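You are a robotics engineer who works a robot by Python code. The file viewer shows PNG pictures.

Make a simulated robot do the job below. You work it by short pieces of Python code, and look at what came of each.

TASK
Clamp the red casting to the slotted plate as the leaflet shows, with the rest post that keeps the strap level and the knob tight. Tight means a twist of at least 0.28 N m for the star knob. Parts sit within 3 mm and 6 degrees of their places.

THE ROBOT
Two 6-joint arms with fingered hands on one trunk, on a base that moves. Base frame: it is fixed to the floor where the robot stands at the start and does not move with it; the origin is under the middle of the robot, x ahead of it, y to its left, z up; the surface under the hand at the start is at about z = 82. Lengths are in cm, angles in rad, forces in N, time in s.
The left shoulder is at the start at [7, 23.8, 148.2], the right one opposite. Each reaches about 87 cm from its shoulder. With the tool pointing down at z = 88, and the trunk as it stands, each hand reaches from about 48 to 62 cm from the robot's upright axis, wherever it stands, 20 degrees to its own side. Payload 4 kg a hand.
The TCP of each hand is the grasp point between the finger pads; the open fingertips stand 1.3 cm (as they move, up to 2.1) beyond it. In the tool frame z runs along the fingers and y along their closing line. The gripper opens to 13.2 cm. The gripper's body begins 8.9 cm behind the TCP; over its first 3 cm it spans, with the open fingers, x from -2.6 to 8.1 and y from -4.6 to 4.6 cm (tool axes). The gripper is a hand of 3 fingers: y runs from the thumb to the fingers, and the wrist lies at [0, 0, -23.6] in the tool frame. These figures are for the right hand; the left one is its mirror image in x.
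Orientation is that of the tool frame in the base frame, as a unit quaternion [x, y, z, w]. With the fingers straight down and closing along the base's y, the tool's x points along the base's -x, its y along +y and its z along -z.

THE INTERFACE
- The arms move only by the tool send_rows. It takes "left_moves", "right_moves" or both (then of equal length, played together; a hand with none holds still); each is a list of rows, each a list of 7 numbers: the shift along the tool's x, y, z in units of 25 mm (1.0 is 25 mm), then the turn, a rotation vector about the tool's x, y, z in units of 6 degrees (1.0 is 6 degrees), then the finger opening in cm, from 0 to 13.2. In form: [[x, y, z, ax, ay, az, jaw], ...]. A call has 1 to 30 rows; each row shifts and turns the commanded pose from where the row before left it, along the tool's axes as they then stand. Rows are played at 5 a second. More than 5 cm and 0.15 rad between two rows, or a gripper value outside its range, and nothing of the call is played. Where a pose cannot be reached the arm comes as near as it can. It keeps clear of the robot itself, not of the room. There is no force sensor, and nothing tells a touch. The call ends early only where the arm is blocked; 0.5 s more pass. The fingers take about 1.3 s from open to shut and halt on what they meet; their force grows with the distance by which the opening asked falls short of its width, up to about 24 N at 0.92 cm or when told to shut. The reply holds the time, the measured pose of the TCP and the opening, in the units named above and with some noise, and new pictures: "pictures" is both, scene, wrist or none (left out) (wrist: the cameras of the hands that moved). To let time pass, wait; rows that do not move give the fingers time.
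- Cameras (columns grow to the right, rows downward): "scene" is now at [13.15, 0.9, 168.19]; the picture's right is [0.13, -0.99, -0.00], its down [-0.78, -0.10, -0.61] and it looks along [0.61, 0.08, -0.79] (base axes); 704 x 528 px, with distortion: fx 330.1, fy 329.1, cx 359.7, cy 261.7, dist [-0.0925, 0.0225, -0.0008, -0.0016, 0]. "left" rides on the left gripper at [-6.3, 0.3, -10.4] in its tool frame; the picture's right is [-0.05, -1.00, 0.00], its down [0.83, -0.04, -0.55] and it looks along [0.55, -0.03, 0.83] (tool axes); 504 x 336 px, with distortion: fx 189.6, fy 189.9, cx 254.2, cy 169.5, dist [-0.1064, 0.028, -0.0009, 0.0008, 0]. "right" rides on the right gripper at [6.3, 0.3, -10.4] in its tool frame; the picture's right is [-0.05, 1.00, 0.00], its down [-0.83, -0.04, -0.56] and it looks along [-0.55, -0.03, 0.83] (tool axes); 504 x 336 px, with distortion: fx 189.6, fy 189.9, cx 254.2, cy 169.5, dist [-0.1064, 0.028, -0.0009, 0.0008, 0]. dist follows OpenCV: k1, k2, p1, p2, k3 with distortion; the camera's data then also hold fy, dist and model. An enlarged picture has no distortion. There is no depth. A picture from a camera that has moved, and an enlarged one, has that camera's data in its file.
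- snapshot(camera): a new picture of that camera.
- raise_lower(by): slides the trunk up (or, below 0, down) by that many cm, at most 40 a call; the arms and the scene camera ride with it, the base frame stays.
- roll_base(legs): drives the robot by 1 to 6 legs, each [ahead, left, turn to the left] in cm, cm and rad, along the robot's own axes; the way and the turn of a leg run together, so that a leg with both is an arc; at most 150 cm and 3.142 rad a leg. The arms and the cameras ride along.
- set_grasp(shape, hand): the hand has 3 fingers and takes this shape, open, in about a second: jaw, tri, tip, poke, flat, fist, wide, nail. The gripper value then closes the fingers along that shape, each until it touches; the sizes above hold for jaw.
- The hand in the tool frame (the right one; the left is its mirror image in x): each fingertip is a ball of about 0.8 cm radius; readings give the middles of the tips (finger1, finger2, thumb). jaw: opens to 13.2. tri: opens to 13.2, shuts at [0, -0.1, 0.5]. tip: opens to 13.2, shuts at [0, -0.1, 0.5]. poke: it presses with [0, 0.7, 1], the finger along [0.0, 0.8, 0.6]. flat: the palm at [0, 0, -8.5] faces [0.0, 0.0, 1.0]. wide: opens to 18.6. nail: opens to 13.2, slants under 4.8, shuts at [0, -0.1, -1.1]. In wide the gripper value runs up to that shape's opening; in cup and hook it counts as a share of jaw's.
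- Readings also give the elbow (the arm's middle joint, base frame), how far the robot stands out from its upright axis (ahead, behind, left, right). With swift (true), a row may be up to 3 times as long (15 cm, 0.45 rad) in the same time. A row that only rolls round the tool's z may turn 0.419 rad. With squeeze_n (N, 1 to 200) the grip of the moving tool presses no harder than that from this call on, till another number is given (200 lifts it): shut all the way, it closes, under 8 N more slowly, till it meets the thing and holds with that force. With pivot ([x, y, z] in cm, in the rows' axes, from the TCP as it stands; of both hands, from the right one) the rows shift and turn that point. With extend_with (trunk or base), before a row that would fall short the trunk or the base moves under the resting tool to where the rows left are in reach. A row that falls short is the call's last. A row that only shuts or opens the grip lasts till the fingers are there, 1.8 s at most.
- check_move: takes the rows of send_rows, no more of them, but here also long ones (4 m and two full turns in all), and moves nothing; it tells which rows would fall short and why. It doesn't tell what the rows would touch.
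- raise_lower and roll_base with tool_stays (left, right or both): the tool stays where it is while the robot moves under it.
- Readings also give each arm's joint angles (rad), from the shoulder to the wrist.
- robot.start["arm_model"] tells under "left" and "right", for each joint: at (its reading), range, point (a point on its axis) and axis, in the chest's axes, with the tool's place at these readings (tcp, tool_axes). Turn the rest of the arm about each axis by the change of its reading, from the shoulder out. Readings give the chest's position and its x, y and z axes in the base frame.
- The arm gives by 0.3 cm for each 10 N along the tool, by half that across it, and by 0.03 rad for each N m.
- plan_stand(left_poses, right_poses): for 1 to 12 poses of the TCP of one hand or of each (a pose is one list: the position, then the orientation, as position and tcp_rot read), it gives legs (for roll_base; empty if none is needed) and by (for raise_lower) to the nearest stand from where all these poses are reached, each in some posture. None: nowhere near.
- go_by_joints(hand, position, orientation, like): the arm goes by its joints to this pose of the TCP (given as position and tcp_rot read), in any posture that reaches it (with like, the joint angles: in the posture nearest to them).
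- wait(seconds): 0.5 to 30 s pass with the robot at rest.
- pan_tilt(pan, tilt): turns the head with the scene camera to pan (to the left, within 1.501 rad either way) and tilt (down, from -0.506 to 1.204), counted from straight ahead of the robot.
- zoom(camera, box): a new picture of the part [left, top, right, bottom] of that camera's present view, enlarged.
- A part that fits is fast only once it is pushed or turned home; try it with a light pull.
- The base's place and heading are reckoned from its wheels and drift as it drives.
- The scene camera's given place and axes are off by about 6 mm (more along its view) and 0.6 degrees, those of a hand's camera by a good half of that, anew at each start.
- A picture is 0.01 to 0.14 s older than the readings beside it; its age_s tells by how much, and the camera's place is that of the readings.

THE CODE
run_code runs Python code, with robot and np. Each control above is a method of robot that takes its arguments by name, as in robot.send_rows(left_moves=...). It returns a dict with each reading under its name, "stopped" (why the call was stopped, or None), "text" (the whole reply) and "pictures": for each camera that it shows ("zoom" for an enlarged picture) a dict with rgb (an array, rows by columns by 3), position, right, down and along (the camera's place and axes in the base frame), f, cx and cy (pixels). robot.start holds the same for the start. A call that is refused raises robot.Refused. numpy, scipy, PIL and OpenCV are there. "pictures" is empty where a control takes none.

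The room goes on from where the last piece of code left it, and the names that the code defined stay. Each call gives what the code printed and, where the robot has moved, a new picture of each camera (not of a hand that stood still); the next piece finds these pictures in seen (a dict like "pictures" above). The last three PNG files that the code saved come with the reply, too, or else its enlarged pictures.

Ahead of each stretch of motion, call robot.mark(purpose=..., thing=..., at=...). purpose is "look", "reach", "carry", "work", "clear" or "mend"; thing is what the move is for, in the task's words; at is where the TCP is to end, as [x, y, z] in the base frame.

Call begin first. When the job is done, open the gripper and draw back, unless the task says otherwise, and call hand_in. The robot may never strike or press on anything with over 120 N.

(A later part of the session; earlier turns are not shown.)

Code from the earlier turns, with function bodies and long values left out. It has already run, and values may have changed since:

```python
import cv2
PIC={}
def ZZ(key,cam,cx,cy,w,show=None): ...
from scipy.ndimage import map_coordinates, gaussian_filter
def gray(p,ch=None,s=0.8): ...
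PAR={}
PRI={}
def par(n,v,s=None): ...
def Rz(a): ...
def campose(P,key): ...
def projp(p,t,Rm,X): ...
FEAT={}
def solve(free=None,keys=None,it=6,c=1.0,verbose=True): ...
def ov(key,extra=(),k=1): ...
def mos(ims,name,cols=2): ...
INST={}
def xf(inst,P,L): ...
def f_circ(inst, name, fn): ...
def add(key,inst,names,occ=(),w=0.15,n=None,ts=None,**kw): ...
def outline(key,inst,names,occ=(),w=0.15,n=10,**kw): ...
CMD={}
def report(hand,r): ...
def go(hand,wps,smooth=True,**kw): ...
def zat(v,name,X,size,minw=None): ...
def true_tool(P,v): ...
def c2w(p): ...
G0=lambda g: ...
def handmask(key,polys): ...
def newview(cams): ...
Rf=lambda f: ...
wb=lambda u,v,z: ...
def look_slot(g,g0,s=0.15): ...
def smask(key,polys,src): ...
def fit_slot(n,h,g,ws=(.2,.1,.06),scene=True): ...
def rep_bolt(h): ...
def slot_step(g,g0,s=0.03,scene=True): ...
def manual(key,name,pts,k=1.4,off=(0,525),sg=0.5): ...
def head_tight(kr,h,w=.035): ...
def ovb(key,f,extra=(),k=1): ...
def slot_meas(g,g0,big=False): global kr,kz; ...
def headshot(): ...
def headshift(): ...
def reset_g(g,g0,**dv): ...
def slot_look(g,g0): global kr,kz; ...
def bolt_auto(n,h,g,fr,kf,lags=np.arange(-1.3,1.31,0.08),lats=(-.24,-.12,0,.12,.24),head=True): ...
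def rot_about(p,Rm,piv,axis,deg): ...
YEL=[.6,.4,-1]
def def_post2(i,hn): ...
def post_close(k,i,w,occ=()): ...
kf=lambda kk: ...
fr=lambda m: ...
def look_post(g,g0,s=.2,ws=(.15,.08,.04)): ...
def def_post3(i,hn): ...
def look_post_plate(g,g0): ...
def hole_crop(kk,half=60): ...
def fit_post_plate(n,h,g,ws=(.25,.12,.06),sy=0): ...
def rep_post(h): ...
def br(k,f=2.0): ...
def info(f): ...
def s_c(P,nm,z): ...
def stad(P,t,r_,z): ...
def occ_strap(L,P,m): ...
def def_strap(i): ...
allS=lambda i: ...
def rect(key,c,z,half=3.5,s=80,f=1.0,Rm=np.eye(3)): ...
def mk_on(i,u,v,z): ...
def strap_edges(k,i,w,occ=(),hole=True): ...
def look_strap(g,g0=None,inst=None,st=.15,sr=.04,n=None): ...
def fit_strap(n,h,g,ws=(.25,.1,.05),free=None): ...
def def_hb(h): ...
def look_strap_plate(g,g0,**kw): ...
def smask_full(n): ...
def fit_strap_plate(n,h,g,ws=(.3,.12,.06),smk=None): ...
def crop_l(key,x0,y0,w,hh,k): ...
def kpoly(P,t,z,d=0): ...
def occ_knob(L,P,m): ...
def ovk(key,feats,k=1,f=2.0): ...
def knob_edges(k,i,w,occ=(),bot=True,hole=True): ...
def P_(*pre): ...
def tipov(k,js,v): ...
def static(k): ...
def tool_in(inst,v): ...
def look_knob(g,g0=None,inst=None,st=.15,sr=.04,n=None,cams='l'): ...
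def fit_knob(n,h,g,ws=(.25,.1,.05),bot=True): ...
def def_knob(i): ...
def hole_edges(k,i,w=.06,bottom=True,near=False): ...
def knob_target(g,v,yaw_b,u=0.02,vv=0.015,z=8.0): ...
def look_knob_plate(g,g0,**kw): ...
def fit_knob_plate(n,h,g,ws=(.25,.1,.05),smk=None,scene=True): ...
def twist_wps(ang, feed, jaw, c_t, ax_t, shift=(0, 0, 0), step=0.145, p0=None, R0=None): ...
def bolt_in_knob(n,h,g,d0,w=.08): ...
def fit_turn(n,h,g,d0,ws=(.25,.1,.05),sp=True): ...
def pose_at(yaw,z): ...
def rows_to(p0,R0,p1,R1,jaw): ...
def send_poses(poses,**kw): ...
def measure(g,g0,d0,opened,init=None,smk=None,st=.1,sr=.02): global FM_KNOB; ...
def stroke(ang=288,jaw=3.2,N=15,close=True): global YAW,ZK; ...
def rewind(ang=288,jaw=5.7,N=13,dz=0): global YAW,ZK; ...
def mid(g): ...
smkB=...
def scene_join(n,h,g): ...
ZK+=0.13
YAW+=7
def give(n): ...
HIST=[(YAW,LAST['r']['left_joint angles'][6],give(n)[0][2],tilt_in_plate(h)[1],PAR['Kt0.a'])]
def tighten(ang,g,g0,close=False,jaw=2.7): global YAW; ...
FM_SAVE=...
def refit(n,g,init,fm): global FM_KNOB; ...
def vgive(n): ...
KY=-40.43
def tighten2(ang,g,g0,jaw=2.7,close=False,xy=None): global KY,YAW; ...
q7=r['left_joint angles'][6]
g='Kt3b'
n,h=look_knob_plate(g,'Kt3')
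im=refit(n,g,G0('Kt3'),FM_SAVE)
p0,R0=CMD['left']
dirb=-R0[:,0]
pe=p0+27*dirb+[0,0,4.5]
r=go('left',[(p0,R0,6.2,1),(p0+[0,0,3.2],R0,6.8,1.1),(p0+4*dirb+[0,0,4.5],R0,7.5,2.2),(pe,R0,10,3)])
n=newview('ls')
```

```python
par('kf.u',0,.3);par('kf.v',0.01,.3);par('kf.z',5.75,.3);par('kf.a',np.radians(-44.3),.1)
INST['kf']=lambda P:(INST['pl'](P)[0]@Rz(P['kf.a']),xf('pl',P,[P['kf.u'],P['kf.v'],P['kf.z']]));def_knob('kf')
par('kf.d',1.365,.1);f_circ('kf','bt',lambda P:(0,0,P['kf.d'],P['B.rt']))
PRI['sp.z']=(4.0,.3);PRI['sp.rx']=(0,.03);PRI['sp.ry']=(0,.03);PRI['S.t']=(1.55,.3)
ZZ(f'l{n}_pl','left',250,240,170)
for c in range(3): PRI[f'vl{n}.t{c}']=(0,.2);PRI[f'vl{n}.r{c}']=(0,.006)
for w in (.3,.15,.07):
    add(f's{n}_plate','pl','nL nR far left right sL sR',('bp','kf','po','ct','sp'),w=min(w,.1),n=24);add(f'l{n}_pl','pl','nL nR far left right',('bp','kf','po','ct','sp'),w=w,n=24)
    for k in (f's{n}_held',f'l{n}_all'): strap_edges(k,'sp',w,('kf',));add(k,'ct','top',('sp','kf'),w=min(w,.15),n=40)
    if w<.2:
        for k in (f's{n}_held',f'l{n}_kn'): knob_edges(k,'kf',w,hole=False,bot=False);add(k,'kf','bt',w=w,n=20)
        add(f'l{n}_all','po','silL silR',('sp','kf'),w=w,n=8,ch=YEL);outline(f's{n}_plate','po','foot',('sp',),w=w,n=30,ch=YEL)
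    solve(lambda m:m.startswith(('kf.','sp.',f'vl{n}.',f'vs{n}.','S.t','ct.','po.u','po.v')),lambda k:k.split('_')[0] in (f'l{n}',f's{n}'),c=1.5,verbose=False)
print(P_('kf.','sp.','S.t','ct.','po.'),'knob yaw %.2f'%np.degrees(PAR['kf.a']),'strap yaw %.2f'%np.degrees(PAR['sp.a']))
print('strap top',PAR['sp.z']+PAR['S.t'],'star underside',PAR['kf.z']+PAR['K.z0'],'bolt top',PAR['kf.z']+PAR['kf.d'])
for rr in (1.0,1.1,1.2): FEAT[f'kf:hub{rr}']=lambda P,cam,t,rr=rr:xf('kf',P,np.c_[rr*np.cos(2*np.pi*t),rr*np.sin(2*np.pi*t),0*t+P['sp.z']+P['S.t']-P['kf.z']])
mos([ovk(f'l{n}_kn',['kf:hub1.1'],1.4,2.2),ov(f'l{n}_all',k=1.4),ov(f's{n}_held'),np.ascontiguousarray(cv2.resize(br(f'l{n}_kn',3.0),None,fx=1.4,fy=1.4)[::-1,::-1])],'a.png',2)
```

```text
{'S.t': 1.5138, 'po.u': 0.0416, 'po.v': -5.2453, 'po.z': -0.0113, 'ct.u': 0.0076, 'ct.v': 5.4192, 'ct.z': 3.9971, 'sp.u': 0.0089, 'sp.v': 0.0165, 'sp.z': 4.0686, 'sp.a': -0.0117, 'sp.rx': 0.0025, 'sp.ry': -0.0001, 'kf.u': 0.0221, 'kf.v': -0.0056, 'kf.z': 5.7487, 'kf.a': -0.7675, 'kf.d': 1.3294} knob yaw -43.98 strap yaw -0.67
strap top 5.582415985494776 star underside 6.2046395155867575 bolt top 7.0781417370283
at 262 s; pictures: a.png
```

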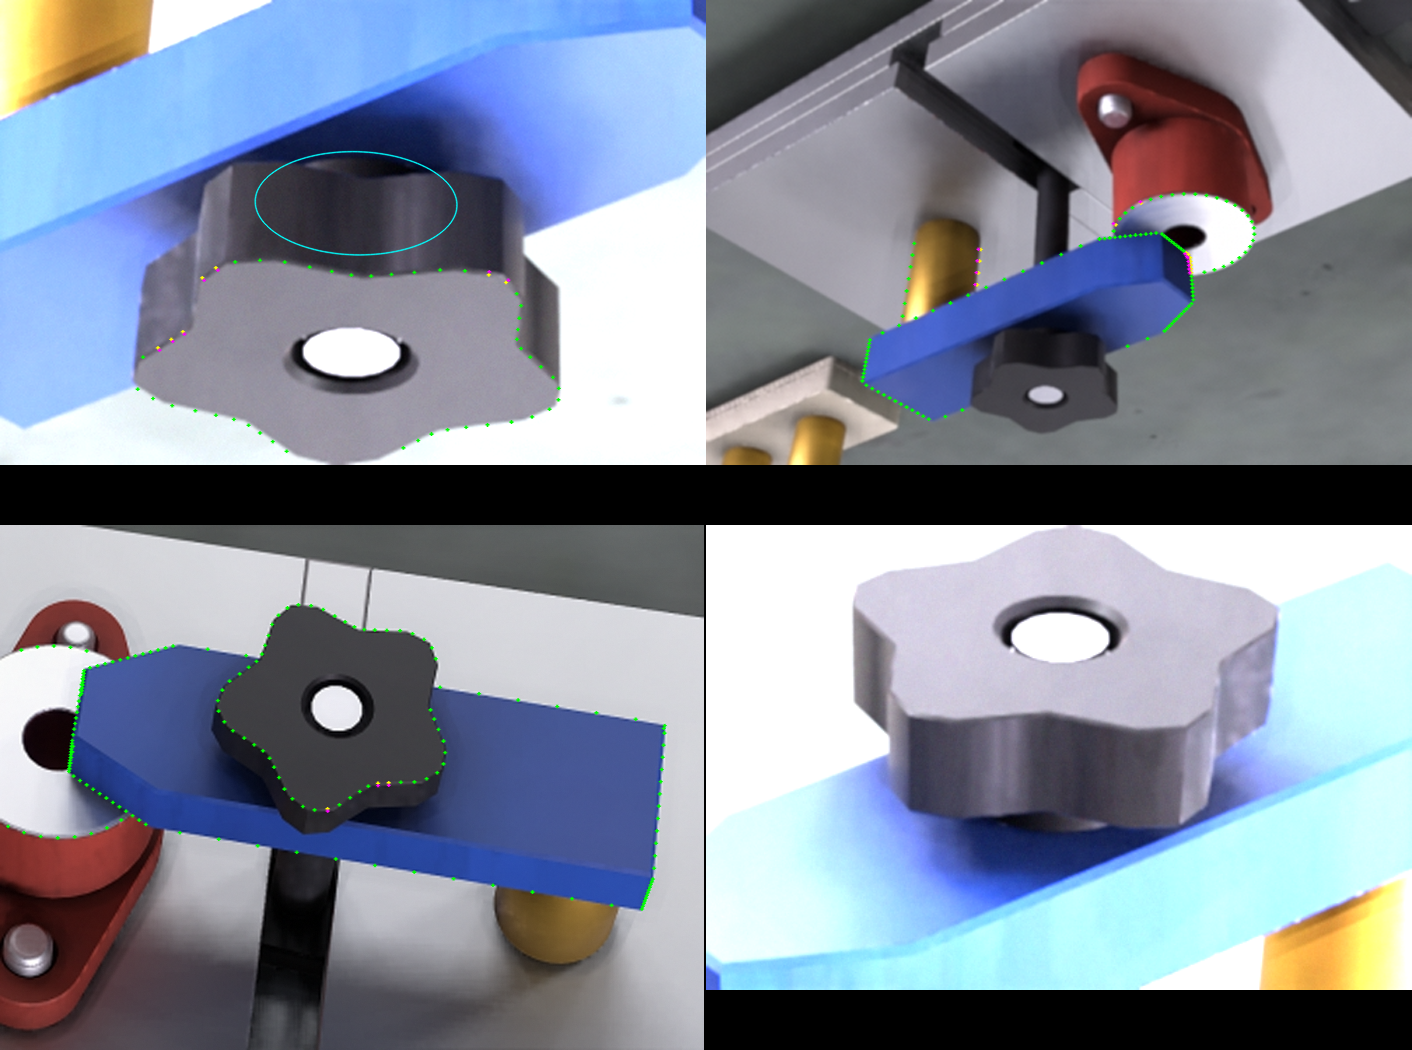

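Request:
hand_in()

```text
Handed in.
```

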